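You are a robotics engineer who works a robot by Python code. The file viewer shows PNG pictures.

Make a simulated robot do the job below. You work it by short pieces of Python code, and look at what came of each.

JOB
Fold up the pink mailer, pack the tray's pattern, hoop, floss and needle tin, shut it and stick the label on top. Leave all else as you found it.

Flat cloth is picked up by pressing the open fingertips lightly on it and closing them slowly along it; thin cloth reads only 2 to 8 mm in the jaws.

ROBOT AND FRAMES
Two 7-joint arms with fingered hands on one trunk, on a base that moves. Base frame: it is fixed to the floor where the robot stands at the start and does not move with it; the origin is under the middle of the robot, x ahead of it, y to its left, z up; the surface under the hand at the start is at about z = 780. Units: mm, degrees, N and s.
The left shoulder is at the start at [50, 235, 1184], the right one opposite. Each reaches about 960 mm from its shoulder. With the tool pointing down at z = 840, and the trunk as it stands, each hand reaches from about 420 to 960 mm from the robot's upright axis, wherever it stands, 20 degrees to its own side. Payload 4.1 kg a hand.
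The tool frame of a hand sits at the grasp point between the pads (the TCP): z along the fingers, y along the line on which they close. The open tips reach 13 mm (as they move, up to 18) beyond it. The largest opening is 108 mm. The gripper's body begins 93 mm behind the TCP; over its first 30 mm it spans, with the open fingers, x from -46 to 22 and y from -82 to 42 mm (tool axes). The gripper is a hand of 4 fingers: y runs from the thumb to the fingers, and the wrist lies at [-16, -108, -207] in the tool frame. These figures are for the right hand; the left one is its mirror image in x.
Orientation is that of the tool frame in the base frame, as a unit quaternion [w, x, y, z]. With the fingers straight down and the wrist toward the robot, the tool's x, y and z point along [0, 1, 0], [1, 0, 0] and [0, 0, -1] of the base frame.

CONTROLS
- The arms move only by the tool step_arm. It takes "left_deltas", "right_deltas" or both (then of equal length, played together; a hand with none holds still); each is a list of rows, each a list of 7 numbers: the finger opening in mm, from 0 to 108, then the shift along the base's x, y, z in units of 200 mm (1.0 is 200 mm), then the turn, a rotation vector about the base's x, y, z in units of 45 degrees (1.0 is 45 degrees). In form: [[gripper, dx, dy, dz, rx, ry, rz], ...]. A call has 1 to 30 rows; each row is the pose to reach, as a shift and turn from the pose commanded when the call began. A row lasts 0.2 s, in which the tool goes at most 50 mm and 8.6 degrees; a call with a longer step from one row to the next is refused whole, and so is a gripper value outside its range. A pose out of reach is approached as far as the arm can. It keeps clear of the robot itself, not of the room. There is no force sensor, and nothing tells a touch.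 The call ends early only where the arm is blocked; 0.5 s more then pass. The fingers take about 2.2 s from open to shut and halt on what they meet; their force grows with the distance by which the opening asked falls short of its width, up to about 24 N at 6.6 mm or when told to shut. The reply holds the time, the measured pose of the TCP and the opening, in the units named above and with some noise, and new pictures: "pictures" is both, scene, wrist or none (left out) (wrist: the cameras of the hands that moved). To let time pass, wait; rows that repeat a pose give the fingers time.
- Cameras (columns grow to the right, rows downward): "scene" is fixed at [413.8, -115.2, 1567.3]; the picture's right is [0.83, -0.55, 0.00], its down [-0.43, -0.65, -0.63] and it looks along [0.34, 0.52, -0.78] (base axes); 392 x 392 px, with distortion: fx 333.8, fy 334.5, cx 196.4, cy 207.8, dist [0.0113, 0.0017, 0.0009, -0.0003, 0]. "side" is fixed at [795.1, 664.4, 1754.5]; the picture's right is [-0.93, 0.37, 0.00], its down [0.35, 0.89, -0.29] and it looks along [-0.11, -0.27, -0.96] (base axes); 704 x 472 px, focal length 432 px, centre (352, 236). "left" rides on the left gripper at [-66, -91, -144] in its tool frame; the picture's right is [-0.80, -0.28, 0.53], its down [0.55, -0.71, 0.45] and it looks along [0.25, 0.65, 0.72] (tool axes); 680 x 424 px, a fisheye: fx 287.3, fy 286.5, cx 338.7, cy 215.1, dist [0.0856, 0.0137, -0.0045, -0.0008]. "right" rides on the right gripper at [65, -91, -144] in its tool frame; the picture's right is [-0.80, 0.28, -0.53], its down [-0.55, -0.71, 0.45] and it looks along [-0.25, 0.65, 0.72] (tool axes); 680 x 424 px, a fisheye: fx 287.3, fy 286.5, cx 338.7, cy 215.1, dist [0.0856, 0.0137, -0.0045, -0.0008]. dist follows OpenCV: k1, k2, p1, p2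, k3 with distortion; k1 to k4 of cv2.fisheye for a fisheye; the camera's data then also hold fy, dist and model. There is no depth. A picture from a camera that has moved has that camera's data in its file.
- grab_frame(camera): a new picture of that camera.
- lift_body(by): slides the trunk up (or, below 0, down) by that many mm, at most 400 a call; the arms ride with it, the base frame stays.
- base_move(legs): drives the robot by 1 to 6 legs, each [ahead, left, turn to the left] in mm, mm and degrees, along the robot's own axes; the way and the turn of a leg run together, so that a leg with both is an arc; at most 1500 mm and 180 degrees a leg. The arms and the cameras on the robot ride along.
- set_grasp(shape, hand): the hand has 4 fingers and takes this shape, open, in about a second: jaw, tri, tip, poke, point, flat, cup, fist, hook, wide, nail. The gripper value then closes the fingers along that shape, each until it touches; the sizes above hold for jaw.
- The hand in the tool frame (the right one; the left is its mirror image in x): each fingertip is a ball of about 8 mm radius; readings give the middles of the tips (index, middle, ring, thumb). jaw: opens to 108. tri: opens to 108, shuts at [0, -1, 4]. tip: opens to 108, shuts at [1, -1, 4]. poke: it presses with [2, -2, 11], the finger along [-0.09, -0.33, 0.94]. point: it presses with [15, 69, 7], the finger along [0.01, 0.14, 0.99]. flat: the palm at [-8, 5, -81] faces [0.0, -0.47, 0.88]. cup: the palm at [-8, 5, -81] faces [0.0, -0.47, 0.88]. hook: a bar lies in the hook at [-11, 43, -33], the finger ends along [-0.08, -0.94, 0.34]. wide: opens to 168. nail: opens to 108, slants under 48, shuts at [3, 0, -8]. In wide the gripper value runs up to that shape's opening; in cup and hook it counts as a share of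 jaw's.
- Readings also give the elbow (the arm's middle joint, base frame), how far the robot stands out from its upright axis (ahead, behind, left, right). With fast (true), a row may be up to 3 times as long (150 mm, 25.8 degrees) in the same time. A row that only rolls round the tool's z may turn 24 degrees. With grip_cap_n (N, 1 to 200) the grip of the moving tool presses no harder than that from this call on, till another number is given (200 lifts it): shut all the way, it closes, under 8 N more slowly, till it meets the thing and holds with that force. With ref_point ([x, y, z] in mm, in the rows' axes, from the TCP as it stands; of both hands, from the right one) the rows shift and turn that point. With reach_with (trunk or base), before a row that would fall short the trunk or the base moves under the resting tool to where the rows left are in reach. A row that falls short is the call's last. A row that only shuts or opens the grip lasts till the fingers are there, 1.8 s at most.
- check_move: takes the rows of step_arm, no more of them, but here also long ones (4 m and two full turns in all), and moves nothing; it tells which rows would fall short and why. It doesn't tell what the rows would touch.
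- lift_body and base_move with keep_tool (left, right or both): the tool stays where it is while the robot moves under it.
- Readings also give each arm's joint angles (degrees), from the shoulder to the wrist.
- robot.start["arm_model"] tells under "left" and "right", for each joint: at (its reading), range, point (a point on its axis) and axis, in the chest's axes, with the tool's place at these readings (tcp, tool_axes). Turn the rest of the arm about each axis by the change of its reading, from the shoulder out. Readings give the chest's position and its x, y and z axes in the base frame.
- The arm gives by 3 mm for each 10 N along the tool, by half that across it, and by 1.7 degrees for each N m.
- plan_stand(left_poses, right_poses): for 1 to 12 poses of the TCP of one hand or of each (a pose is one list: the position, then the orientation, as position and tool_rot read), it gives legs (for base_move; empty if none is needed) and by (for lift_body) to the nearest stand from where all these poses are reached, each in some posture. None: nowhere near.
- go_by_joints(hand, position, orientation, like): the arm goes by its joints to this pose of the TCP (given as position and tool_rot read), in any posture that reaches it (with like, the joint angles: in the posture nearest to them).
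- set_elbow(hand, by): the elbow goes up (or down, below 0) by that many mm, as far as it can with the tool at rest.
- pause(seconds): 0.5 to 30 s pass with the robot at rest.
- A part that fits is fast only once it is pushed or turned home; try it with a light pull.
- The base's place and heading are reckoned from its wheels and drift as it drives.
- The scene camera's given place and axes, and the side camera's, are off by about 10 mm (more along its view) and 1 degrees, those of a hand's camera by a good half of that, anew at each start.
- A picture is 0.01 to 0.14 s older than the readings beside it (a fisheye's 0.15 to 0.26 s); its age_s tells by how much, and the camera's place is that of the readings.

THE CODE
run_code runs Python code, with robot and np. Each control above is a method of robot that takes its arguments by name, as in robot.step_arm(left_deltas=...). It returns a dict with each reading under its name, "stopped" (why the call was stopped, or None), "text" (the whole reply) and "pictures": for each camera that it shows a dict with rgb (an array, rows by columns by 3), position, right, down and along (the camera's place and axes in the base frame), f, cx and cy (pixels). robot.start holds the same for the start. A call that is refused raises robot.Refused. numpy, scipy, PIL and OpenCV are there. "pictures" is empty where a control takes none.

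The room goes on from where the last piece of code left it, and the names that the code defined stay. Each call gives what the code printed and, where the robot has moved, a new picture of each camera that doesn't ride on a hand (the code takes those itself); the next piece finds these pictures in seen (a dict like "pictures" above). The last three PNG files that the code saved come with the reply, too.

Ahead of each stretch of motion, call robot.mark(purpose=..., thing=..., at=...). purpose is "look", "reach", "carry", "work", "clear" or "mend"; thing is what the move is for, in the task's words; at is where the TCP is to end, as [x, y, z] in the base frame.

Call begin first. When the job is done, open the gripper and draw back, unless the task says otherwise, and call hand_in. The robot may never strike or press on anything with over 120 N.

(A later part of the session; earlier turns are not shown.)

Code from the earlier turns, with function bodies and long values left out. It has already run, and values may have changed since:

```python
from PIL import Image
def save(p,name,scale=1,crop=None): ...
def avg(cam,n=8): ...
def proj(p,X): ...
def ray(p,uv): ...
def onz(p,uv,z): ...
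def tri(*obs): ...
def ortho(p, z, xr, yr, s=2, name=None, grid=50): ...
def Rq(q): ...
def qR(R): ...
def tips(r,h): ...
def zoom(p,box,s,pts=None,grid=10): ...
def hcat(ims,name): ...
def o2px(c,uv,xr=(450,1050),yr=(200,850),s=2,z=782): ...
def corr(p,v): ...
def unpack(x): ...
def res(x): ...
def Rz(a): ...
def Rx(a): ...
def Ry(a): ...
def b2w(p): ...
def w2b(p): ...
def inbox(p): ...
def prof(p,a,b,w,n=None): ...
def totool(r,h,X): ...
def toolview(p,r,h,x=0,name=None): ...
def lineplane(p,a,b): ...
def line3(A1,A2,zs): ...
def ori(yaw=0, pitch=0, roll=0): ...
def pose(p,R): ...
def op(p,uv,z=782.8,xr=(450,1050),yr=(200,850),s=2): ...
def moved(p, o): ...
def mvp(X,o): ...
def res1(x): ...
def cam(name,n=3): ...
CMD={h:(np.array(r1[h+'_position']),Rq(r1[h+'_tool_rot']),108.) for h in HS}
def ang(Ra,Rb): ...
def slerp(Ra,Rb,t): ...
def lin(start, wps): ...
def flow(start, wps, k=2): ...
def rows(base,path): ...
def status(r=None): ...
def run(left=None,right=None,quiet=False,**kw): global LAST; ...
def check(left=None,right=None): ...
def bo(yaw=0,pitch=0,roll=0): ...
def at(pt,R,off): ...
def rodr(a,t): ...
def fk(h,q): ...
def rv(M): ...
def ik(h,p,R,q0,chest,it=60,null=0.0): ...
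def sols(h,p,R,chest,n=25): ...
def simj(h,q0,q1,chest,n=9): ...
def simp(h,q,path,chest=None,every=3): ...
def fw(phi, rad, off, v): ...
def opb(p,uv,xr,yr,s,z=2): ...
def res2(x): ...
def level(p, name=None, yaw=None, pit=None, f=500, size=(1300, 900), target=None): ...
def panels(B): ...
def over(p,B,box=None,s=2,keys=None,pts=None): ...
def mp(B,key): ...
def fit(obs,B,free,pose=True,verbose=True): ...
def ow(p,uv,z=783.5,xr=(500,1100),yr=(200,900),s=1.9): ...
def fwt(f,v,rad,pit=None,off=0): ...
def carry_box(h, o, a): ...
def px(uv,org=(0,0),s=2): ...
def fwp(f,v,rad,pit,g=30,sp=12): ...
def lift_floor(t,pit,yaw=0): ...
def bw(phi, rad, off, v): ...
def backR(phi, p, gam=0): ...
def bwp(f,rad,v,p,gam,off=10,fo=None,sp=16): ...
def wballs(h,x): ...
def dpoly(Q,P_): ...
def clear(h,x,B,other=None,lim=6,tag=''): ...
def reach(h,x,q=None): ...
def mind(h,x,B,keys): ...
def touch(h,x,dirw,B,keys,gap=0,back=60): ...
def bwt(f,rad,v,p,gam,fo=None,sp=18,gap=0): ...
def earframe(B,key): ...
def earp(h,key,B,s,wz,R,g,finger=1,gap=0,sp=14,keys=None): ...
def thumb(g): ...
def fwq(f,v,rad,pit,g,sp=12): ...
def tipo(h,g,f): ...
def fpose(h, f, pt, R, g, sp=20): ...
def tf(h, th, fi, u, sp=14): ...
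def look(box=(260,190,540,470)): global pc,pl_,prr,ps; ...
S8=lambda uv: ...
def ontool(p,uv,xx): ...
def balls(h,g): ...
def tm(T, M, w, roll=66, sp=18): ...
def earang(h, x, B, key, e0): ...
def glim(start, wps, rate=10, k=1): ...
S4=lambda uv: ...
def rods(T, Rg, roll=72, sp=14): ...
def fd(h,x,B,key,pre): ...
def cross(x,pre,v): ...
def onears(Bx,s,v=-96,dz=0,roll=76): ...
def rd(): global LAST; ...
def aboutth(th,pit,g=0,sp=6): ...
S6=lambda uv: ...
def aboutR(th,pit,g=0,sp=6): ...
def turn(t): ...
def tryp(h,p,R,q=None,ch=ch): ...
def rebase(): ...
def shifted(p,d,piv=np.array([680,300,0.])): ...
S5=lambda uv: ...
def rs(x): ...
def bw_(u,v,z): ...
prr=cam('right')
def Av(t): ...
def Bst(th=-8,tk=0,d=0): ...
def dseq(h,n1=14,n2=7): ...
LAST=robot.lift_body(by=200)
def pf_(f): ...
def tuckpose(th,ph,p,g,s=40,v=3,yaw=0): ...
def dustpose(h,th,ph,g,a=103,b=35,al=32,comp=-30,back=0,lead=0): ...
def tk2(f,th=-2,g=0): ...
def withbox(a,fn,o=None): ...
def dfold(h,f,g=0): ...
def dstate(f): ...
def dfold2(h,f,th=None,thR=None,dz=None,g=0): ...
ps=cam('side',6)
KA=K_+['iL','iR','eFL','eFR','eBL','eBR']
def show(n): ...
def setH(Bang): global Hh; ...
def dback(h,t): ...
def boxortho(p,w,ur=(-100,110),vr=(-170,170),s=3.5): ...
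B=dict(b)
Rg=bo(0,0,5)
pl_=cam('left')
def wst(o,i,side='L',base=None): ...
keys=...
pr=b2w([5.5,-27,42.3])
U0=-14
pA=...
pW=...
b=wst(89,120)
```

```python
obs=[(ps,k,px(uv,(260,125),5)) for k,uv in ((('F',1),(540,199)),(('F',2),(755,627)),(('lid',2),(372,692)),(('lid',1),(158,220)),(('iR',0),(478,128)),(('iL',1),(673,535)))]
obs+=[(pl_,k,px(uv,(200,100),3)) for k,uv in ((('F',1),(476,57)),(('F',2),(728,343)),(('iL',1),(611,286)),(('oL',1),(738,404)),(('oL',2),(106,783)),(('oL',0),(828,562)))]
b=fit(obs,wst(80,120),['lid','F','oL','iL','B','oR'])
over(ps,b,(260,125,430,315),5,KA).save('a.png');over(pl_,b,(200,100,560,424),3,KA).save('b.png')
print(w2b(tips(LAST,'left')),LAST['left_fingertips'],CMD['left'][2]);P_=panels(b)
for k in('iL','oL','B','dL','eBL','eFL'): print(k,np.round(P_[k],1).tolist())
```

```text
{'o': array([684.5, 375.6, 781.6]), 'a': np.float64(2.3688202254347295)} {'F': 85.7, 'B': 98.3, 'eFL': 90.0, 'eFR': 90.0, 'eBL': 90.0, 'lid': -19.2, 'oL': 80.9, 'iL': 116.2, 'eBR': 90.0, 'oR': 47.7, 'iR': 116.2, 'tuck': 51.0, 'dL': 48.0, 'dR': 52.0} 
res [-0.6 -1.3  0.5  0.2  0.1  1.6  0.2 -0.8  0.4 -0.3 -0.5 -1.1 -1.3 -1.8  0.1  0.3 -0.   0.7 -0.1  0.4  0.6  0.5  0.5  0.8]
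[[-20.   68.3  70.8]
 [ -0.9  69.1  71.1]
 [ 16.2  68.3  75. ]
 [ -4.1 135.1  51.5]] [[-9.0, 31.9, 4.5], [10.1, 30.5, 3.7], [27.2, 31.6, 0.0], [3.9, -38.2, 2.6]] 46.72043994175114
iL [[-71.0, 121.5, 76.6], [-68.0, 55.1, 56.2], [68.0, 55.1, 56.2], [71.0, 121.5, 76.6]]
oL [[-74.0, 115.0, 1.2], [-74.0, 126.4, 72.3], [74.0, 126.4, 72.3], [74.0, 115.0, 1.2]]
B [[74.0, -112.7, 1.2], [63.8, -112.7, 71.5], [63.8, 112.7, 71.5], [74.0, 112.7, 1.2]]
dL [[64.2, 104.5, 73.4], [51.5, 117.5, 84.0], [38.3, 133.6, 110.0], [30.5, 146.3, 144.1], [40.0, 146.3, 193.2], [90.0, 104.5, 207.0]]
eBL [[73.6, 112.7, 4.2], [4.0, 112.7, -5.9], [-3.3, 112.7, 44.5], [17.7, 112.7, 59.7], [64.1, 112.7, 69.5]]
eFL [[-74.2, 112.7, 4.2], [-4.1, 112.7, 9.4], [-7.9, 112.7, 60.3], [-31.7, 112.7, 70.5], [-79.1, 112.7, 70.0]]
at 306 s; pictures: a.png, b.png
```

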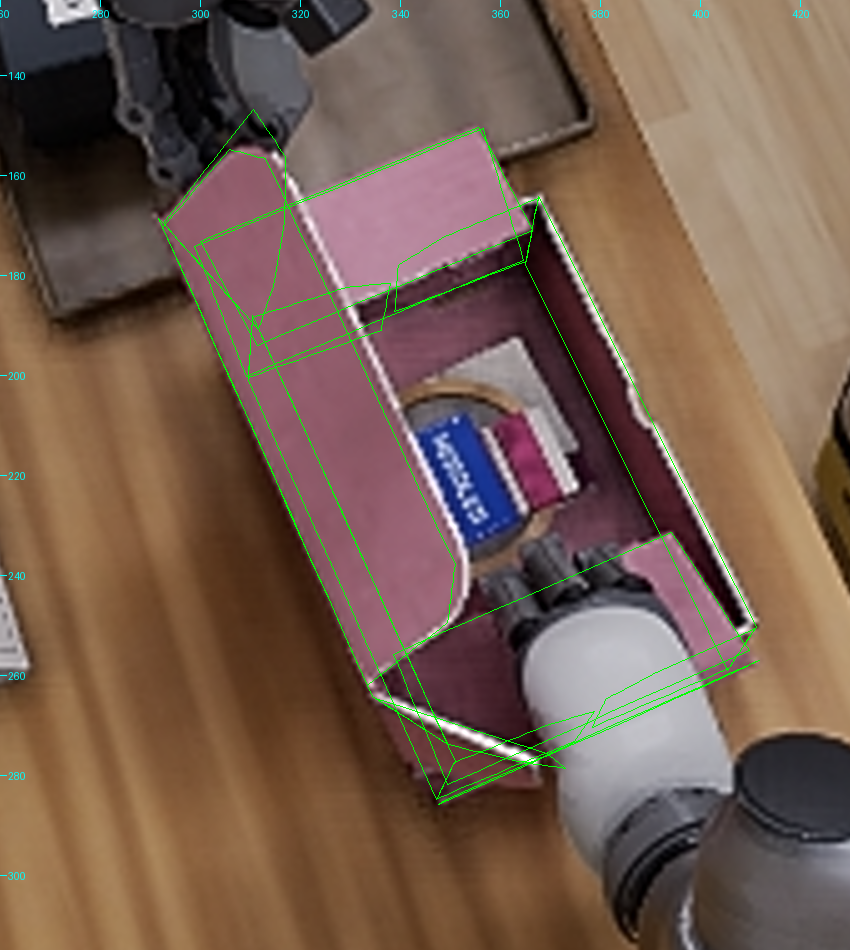

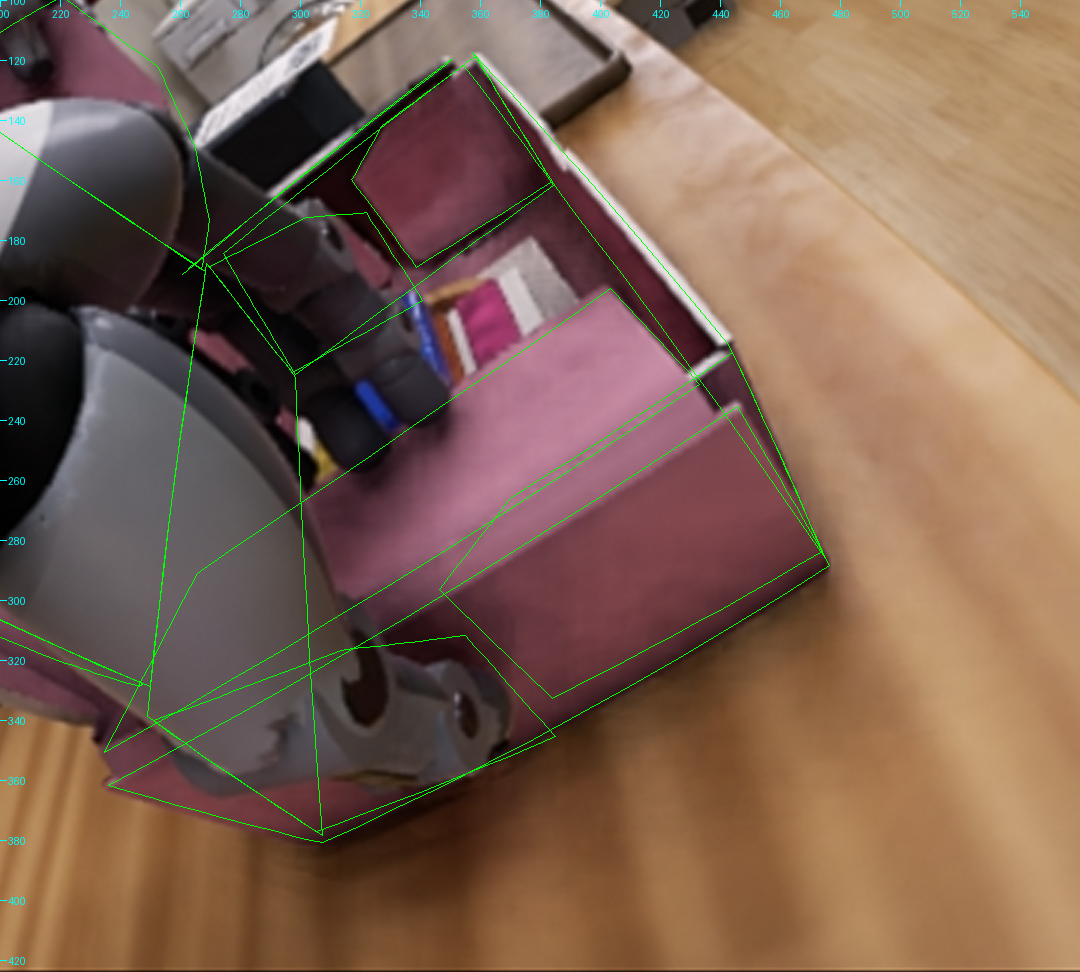

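```python
B=dict(b);B['B']=88.4;B['lid']=-6
U0=-12
pW=glim(CMD['left'],[tf('left',(122,48),(68,63),U0,6),tf('left',(120.5,42),(73,50),U0,7),tf('left',(121,35),(82,38),U0,7)],10,1)
run(left=pW)
look();b=wst(90,155)
over(ps,b,(260,125,430,315),5,KA).save('a.png');over(pl_,b,(200,100,560,424),3,KA).save('b.png');zoom(pl_,(200,100,560,424),3,None,grid=20).save('c.png')
print(w2b(tips(LAST,'left')),LAST['left_fingertips'],CMD['left'][2])
```

```text
left pos [667.5 479.  824. ] box [-12.7 104.   42.4] err [-0.8  2.8  2.9] rot [-0.4  0.1  0.4] gap 27.8 q [65, 52, -85, 93, 115, -35, -55]
right pos [750.  253.5 963.5] box [  60.4 -124.7  181.9] err [1.3 0.4 2.5] rot [ 0.1 -0.1  0.1] gap 1.0 q [48, 23, -45, 101, 20, -105, 116]
[[-20.   87.4  41.5]
 [ -2.2  86.9  41.3]
 [ 14.6  87.1  44.2]
 [-12.  118.9  40.3]] [[-7.4, 16.4, 2.3], [10.4, 17.0, 2.5], [27.2, 17.2, -0.4], [0.8, -15.0, 0.8]] 22.8778080322923
at 309 s; pictures: scene, side, a.png, b.png, c.png
```

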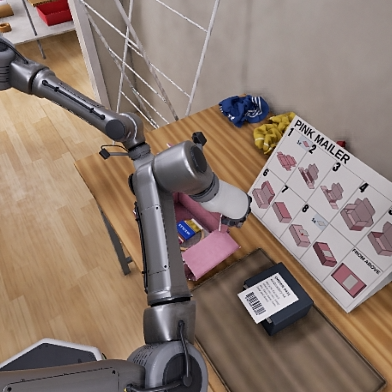

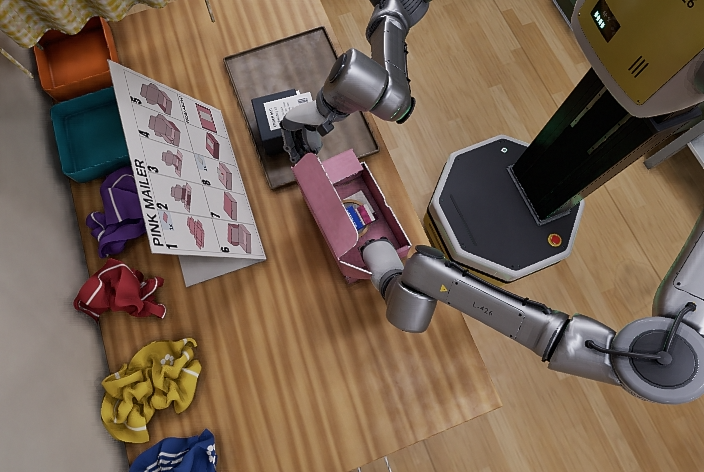

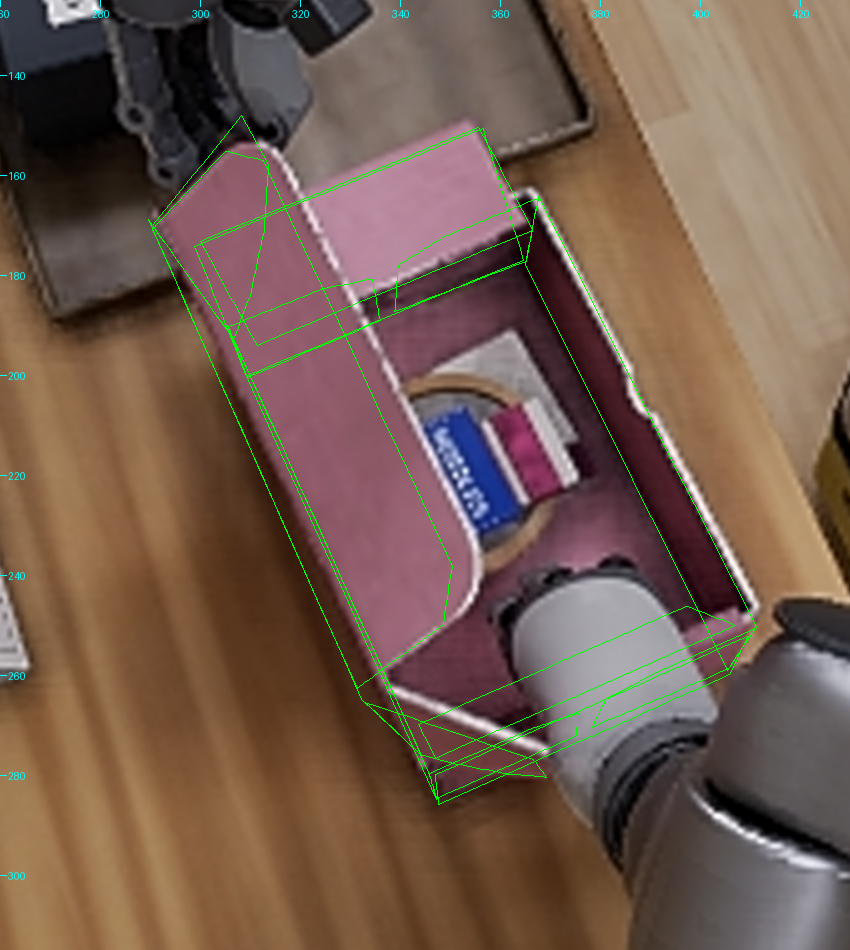

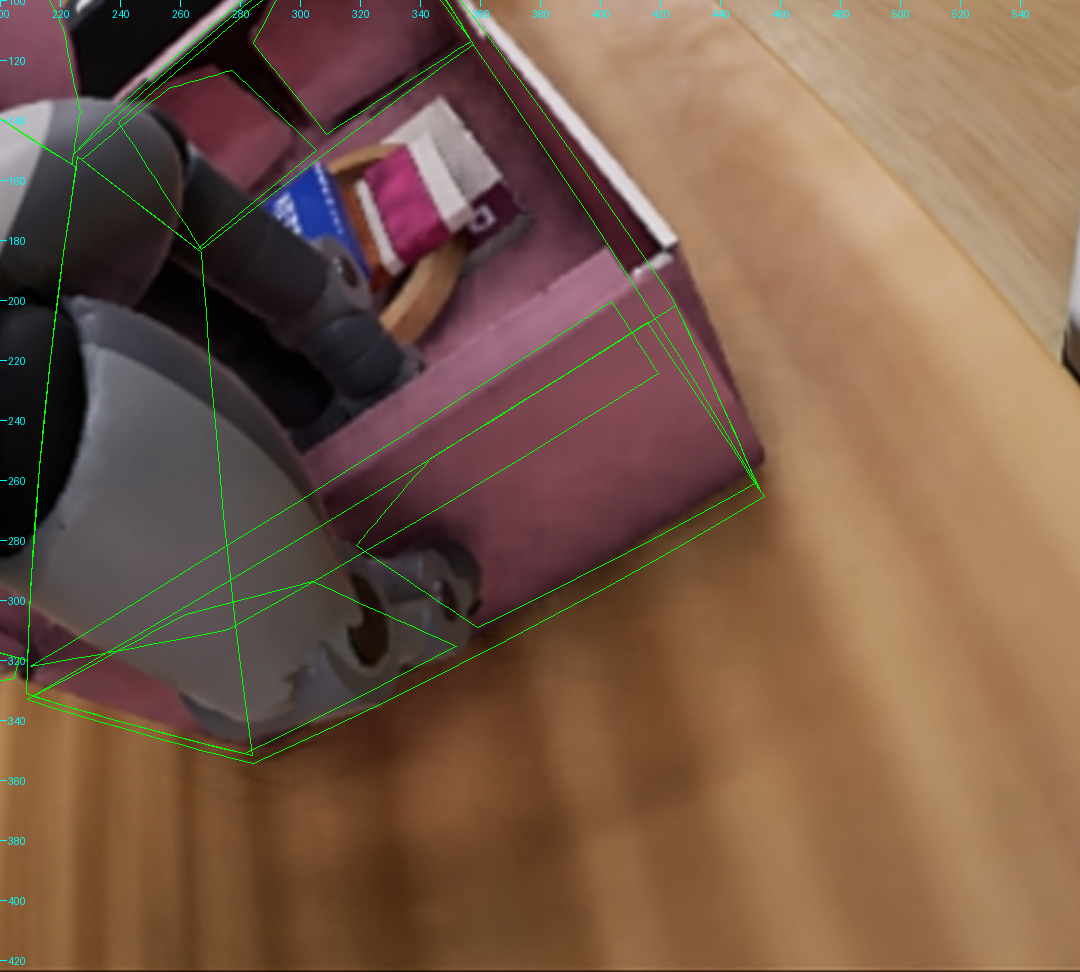

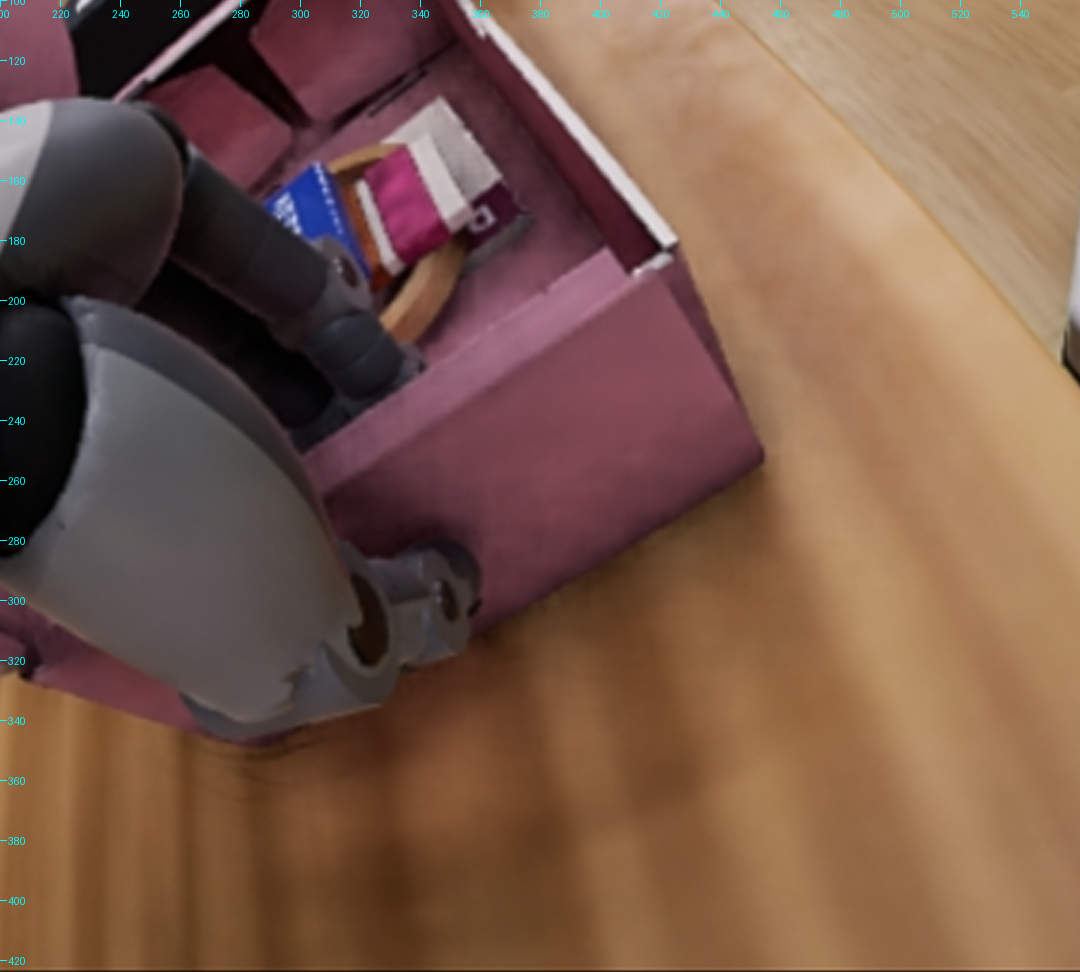

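```python
obs=[(ps,k,px(uv,(260,125),5)) for k,uv in ((('F',1),(532,189)),(('F',2),(757,609)),(('lid',2),(384,686)),(('lid',1),(157,222)),(('iR',0),(470,121)))]
obs+=[(pl_,k,px(uv,(200,100),3)) for k,uv in ((('F',2),(674,244)),(('oL',1),(658,275)),(('oL',0),(764,460)))]
b=fit(obs,wst(90,165),['lid','F','oL','oR']);B=dict(b)
print(w2b(tips(LAST,'left')))
x1=tf('left',(123.5,30),(93,31),U0,6);x2=tf('left',(124.3,25),(99.3,24),U0,6)
pW=lin(CMD['left'],[(x1[0],x1[1],12,6),(x2[0],x2[1],0,5)])
run(left=pW+[pW[-1]])
look();b=wst(90,180)
over(ps,b,(260,125,430,315),5,KA).save('a.png');over(pl_,b,(200,100,560,424),3,KA).save('b.png');zoom(pl_,(200,100,560,424),3,None,grid=20).save('c.png')
print(w2b(tips(LAST,'left')),LAST['left_fingertips'],CMD['left'][2])
```

```text
{'o': array([682.9, 371.6, 781.6]), 'a': np.float64(4.124780350080164)} {'F': 86.0, 'B': 88.4, 'eFL': 90.0, 'eFR': 90.0, 'eBL': 90.0, 'lid': -4.2, 'oL': 90.5, 'iL': 165.0, 'eBR': 90.0, 'oR': 50.0, 'iR': 116.2, 'tuck': 51.0, 'dL': 48.0, 'dR': 52.0} 
res [-1.5 -1.2  1.1  0.4  0.1 -0.1 -1.1 -3.3 -0.3  0.3  1.   2.  -0.2  0.1  1.6  0.6]
[[-15.5  91.9  41.5]
 [  2.3  90.9  41.3]
 [ 19.1  90.5  44.2]
 [ -6.5 123.1  40.3]]
left pos [662.8 478.9 817.4] box [-12.4 108.5  35.8] err [-0.2 -2.7  8.3] rot [-0.9 -0.6  0.3] gap 12.9 q [71, 52, -95, 96, 107, -30, -43]
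right pos [749.  251.4 962.5] box [  57.2 -124.6  180.9] err [ 0.3 -1.7  1.5] rot [ 0.1 -0.1  0.1] gap 1.3 q [48, 23, -45, 101, 20, -105, 116]
[[-20.3  98.3  32.2]
 [ -2.5  97.9  33. ]
 [ 14.7  98.6  35.5]
 [-12.9 118.5  35. ]] [[-8.0, 10.2, 3.3], [9.8, 10.7, 2.6], [27.0, 10.1, 0.3], [-0.5, -10.0, 1.0]] 0.0
at 310 s; pictures: scene, side, a.png, b.png, c.png
```

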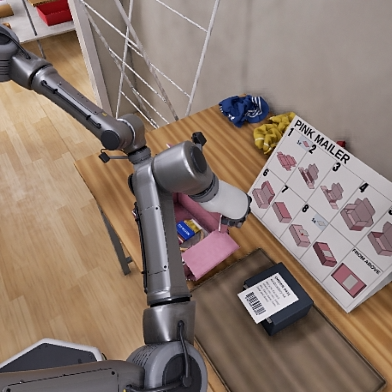

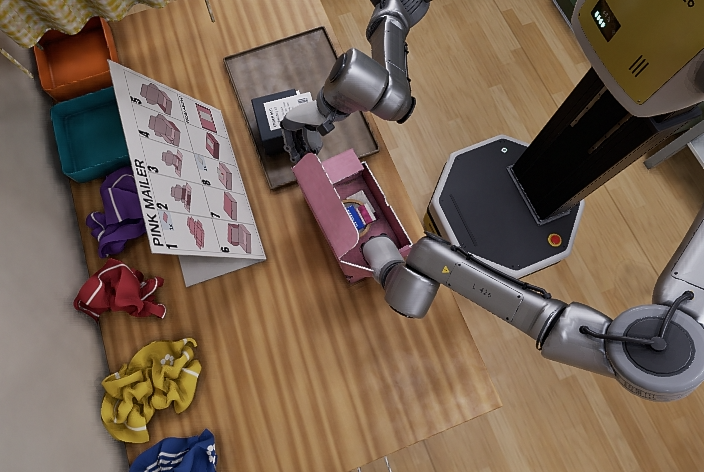

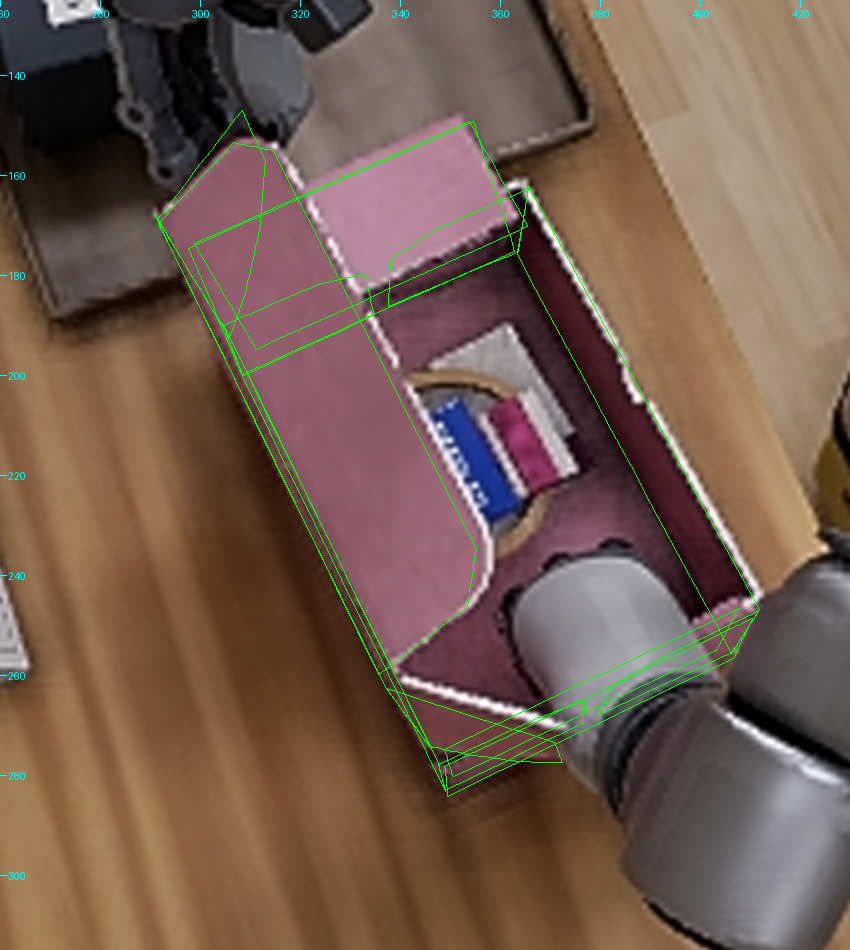

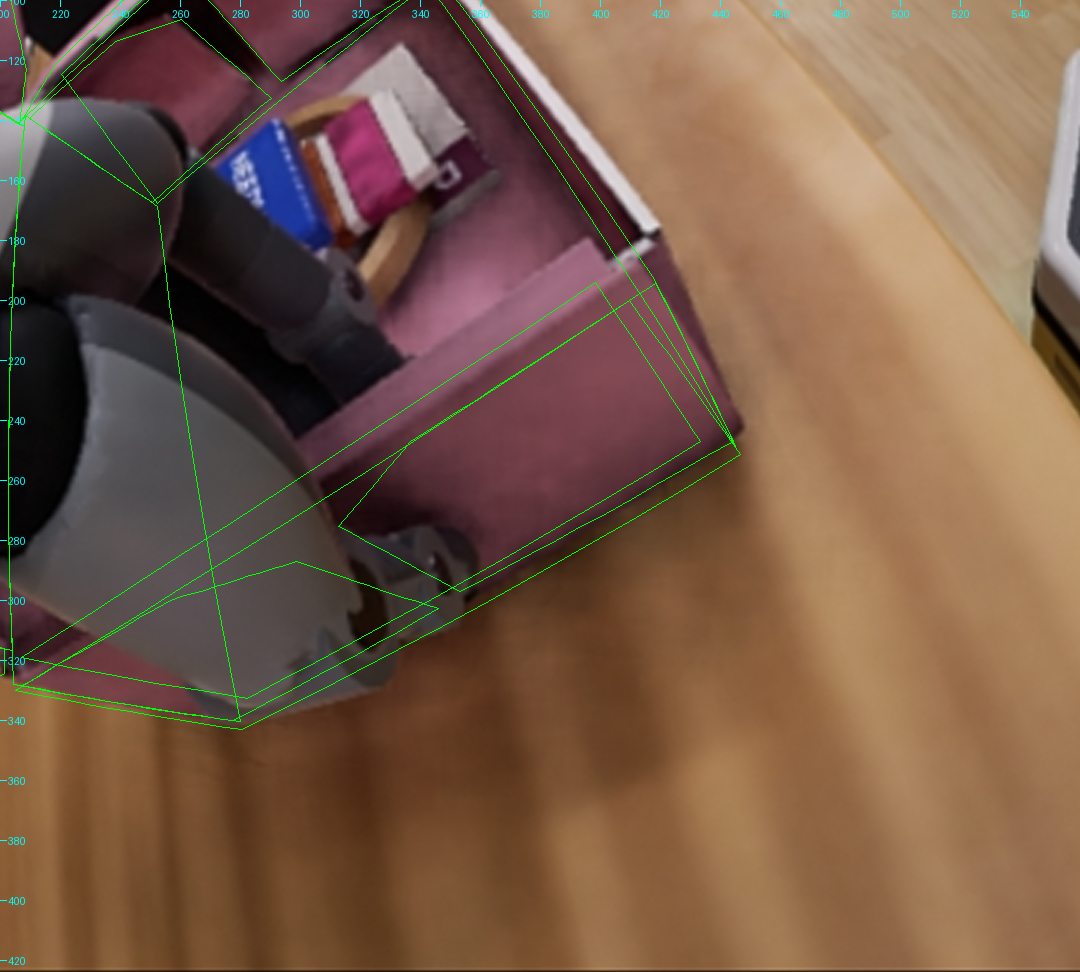

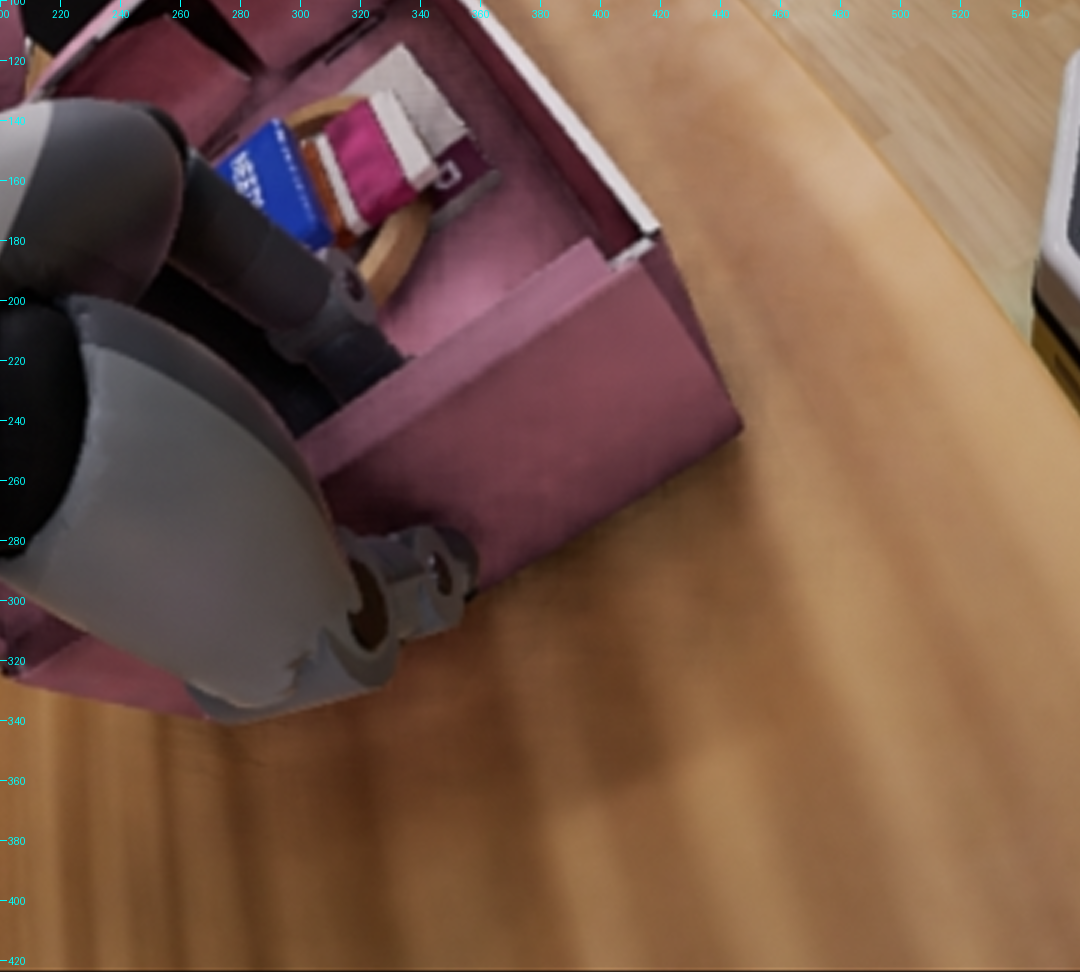

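```python
obs=[(ps,k,px(uv,(260,125),5)) for k,uv in ((('F',1),(524,182)),(('F',2),(760,596)),(('lid',2),(394,676)),(('lid',1),(160,216)),(('iR',0),(462,114)))]
obs+=[(pl_,k,px(uv,(200,100),3)) for k,uv in ((('F',2),(657,232)),(('oL',1),(640,263)),(('oL',0),(744,428)))]
b=fit(obs,wst(90,180),['lid','F','oL','oR']);B=dict(b)
print(w2b(tips(LAST,'left')))
# spine: front corners of outer and inner crease on the plane u=-71/-74
def on_u(p,uv,u):
    o=w2b(p['position']);d=w2b(p['position']+ray(p,uv))-o;return o+d*(u-o[0])/d[0]
def on_v(p,uv,v):
    o=w2b(p['position']);d=w2b(p['position']+ray(p,uv))-o;return o+d*(v-o[1])/d[1]
def on_w(p,uv,w):
    o=w2b(p['position']);d=w2b(p['position']+ray(p,uv))-o;return o+d*(w-o[2])/d[2]
print(w2b(pl_['position']),on_w(pl_,px((590,238),(200,100),3),74.4),on_w(pl_,px((640,263),(200,100),3),74.4),on_w(pl_,px((300,440),(200,100),3),74.4),on_w(pl_,px((322,480),(200,100),3),74.4))
pL0=pl_
```

```text
{'o': array([681.2, 368.5, 781.6]), 'a': np.float64(5.306561812563389)} {'F': 86.4, 'B': 88.4, 'eFL': 90.0, 'eFR': 90.0, 'eBL': 90.0, 'lid': -3.7, 'oL': 90.3, 'iL': 180.0, 'eBR': 90.0, 'oR': 48.9, 'iR': 116.2, 'tuck': 51.0, 'dL': 48.0, 'dR': 52.0} 
res [-0.6 -1.2  0.9  0.5  0.8  0.3 -1.8 -2.2 -0.2  0.2  0.3  1.8 -0.2  0.1  0.7  0.1]
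[[-16.3 101.6  32.2]
 [  1.5 100.8  33. ]
 [ 18.7 101.1  35.5]
 [ -8.5 121.6  35. ]]
[-72.8 195.4 180.9] [-70.1 105.7  74.4] [-74.2 115.5  74.4] [ -9.1 105.5  74.4] [-11.1 115.5  74.4]
at 310 s; pictures: none, as the robot has not moved
```

```python
def toppose(h,w,g=44,pit=15,u=-6,v=107.3,sp=14):
    s=1 if h=='left' else -1
    R=bo(-90*s,pit);t=(tipo(h,g,'i')+tipo(h,g,'m'))/2
    return (b2w([u,s*v,w])-R@t,R,g,sp)
s=CMD['left'];p_=b2w([-8,111,33])
s2=(p_,bo(-90,0),28)
pA=[(s[0]+[0,-0.5,3],s[1],12),s2]+glim(s2,[(b2w([-8,112,70]),bo(-90,4),36,18),toppose('left',98,v=100,sp=16),toppose('left',88,sp=8)],10,1)
for x in pA[1:]: clear('left',x,B,CMD['right'],5,str(np.round(w2b(x[0]))))
robot.mark(purpose='mend',thing='left side wall of the mailer',at=toppose('left',76)[0].round().tolist())
run(left=pA)
pl_=cam('left');print(w2b(tips(LAST,'left')));pL1=pl_
over(pl_,B,(200,100,560,424),3,KA).save('a.png');zoom(pl_,(200,100,560,424),3,None,grid=20).save('b.png')
```

```text
[ -8. 111.  33.] dL:palm -3
[ -8. 111.  45.] dL:palm -1
[ -8. 112.  58.] dL:palm 0
[ -8. 114.  70.] dL:palm -0
[ -7. 121.  82.] dL:palm -1
[ -7. 128.  90.] dL:palm -1
[ -7. 133.  89.] dL:palm -1
[ -7. 137.  84.] dL:palm -2
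left pos [661.9 503.7 865.9] box [ -6.8 136.4  84.3] err [-0.2 -0.3  0. ] rot [-0.3  0.1  0.1] gap 43.4 q [59, 60, -74, 96, 128, -37, -66]
right pos [750.6 253.3 963.3] box [  58.4 -121.2  181.7] err [1.9 0.2 2.3] rot [ 0.  -0.1  0.1] gap 1.0 q [48, 23, -44, 102, 20, -105, 116]
[[-14.9 105.9  88.4]
 [  1.9 106.6  88.4]
 [ 20.2 107.2  92.4]
 [ -4.4 164.7  73. ]]
at 313 s; pictures: scene, side, a.png, b.png
```

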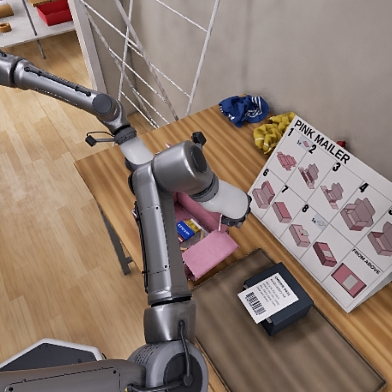

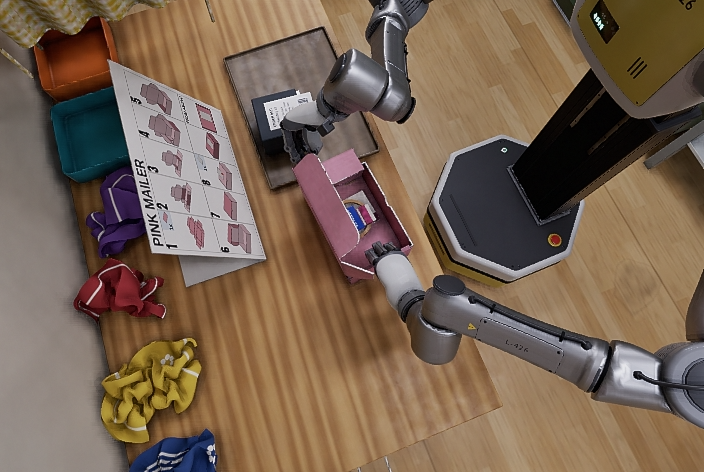

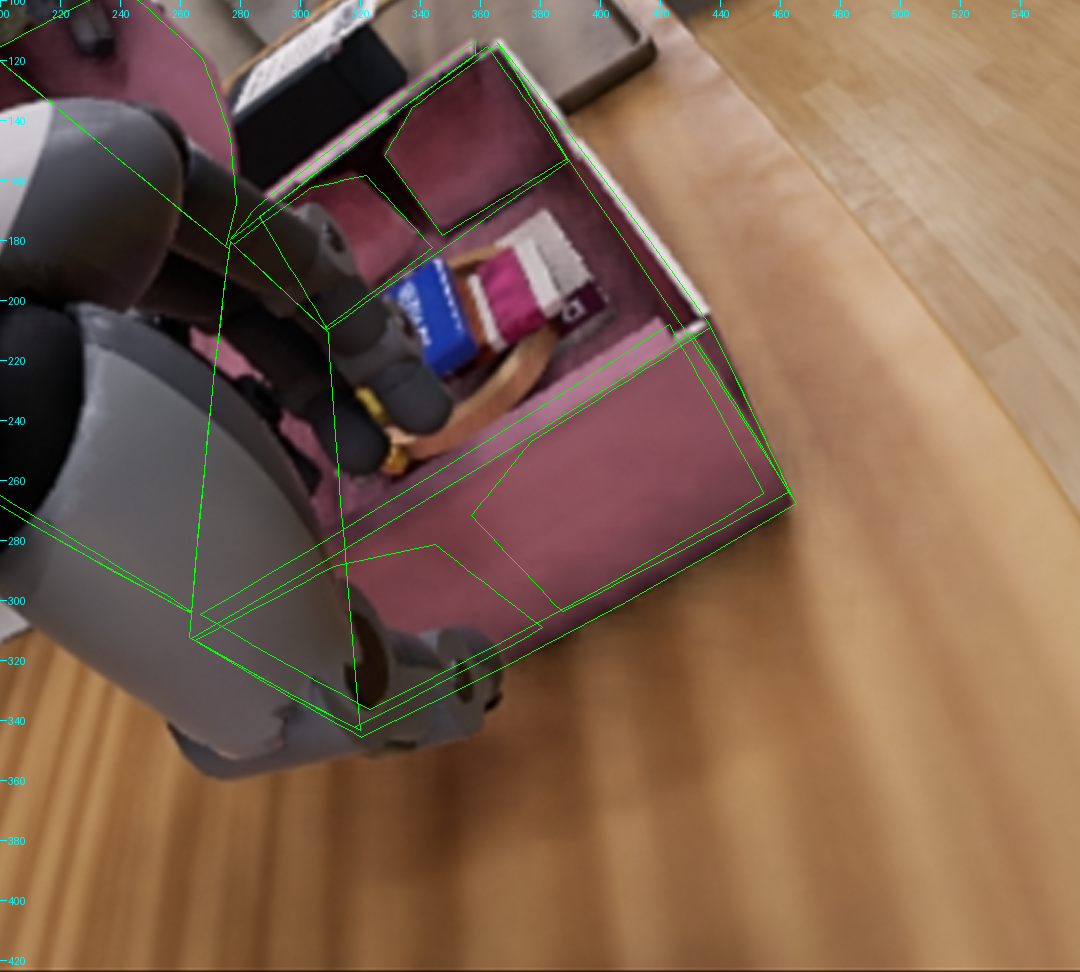

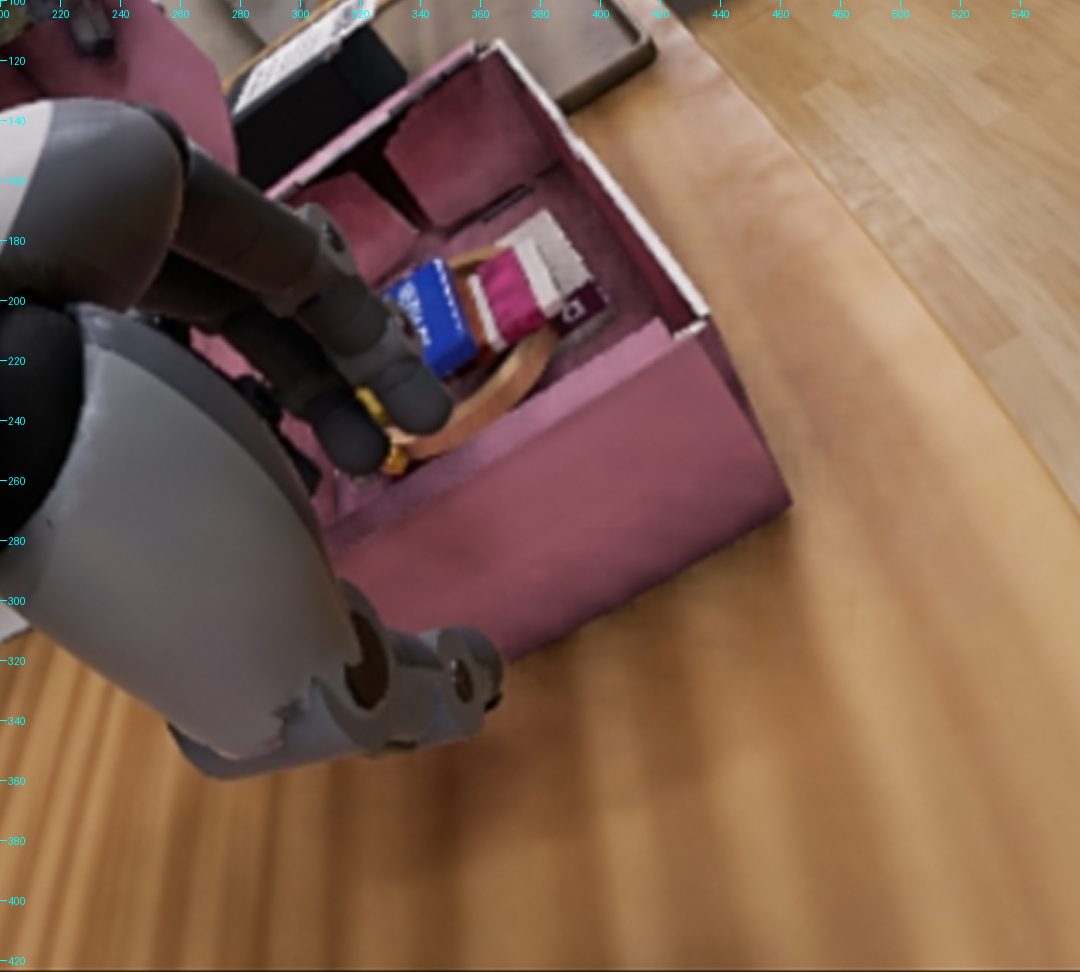

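```python
pP=[toppose('left',w,v=108.6)[:3] for w in (83,78.5,74.5,71.5)]
run(left=pP)
pl_=cam('left');print(w2b(tips(LAST,'left')),LAST['left_fingertips']);pL2=pl_
over(pl_,B,(200,100,560,424),3,KA).save('a.png')
im=Image.new('RGB',(1500,500))
for k,p in enumerate((pL0,pL1,pL2)):
    q=level(p,f=1900,size=(500,500),target=b2w([-66,110,70]));im.paste(Image.fromarray(q['rgb']),(500*k,0))
im.save('b.png')
```

```text
left pos [661.4 504.3 854.5] box [ -7.2 137.   72.9] err [-0.6 -1.   5.1] rot [-0.8 -0.   0.1] gap 45.5 q [58, 59, -73, 94, 128, -38, -68]
right pos [750.1 253.2 963.1] box [  57.9 -121.2  181.5] err [1.4 0.1 2.1] rot [ 0.  -0.1  0.1] gap 1.2 q [48, 23, -44, 102, 20, -105, 115]
[[-16.4 105.5  77.7]
 [  3.4 106.5  76.9]
 [ 19.8 108.   81.3]
 [ -4.9 165.2  61.4]] [[-9.3, 31.6, 3.9], [10.5, 30.5, 4.4], [26.9, 30.3, -0.2], [2.4, -30.3, 3.4]]
at 314 s; pictures: scene, side, a.png, b.png
```

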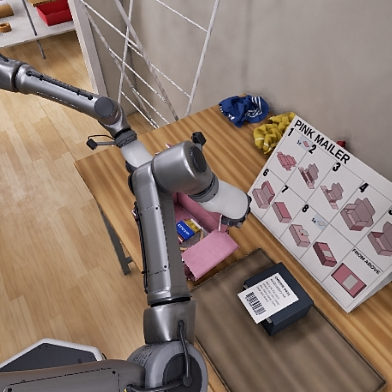

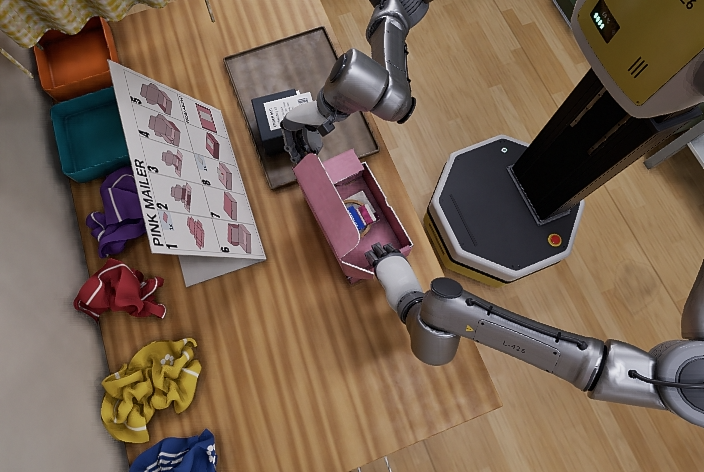

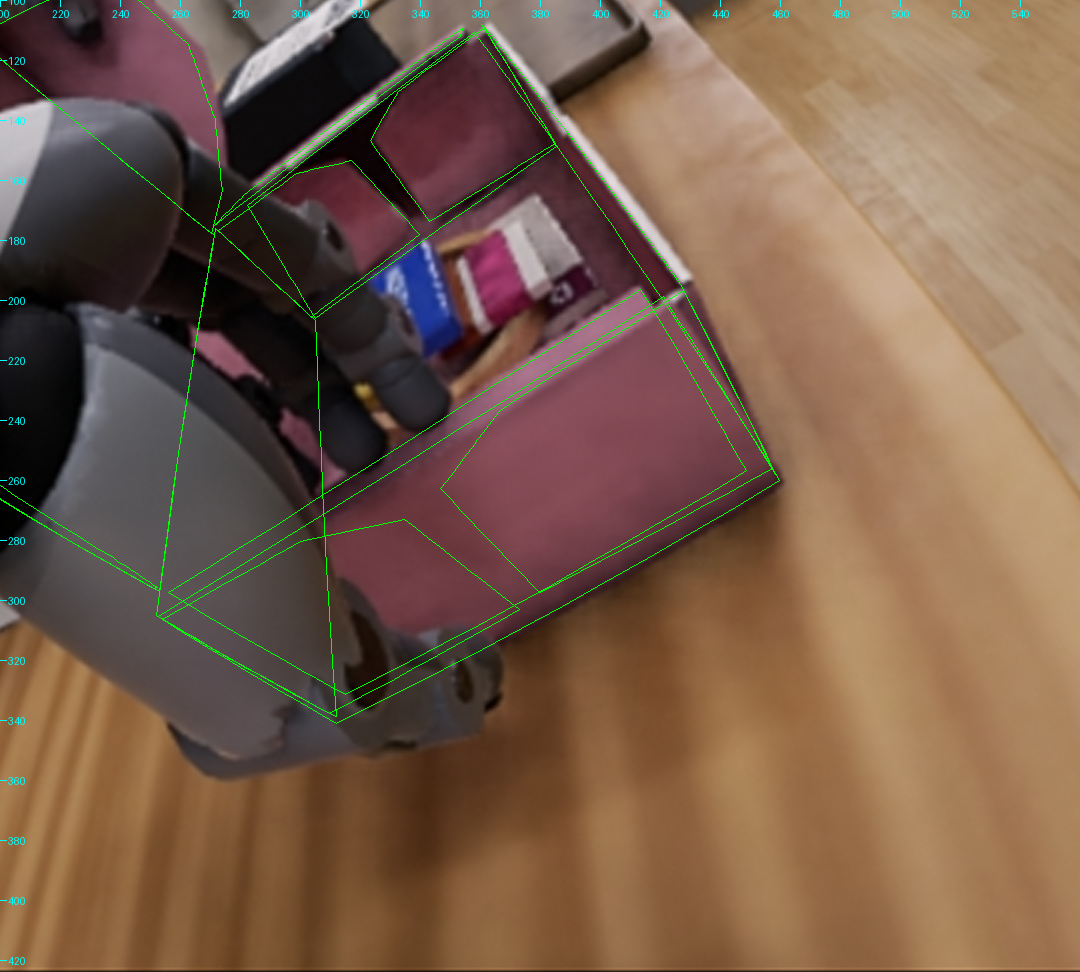

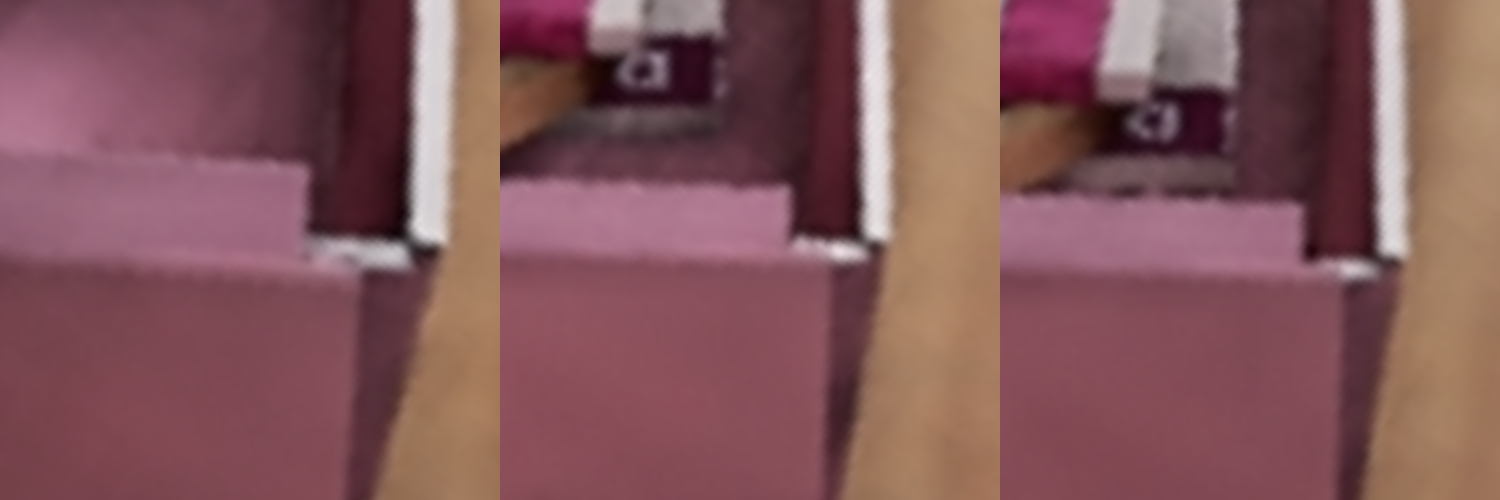

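```python
run(left=[toppose('left',w,v=110)[:3] for w in (69,67)])
look();print(w2b(tips(LAST,'left')),LAST['left_fingertips']);pL3=pl_
im=Image.new('RGB',(1500,500))
for k,p in enumerate((pL1,pL2,pL3)):
    q=level(p,f=1900,size=(500,500),target=b2w([-66,110,70]));im.paste(Image.fromarray(q['rgb']),(500*k,0))
im.save('b.png')
over(ps,B,(260,125,430,315),5,KA).save('a.png');save(prr,'c.png',1.5)
```

```text
left pos [661.9 504.4 848.1] box [ -6.7 137.1  66.5] err [ 0.  -2.3  3.2] rot [-0.8 -0.   0.1] gap 44.6 q [57, 58, -73, 94, 128, -38, -69]
right pos [750.3 253.8 963.3] box [  58.1 -120.6  181.7] err [1.6 0.7 2.3] rot [-0.  -0.   0.2] gap 0.6 q [48, 23, -44, 102, 20, -105, 115]
[[-15.6 107.4  70.3]
 [  2.7 107.1  70.9]
 [ 20.  107.1  74.1]
 [ -4.5 166.   54.7]] [[-9.0, 29.6, 4.4], [9.3, 30.1, 3.9], [26.6, 31.0, 0.8], [2.3, -31.1, 3.5]]
at 315 s; pictures: scene, side, b.png, a.png, c.png
```

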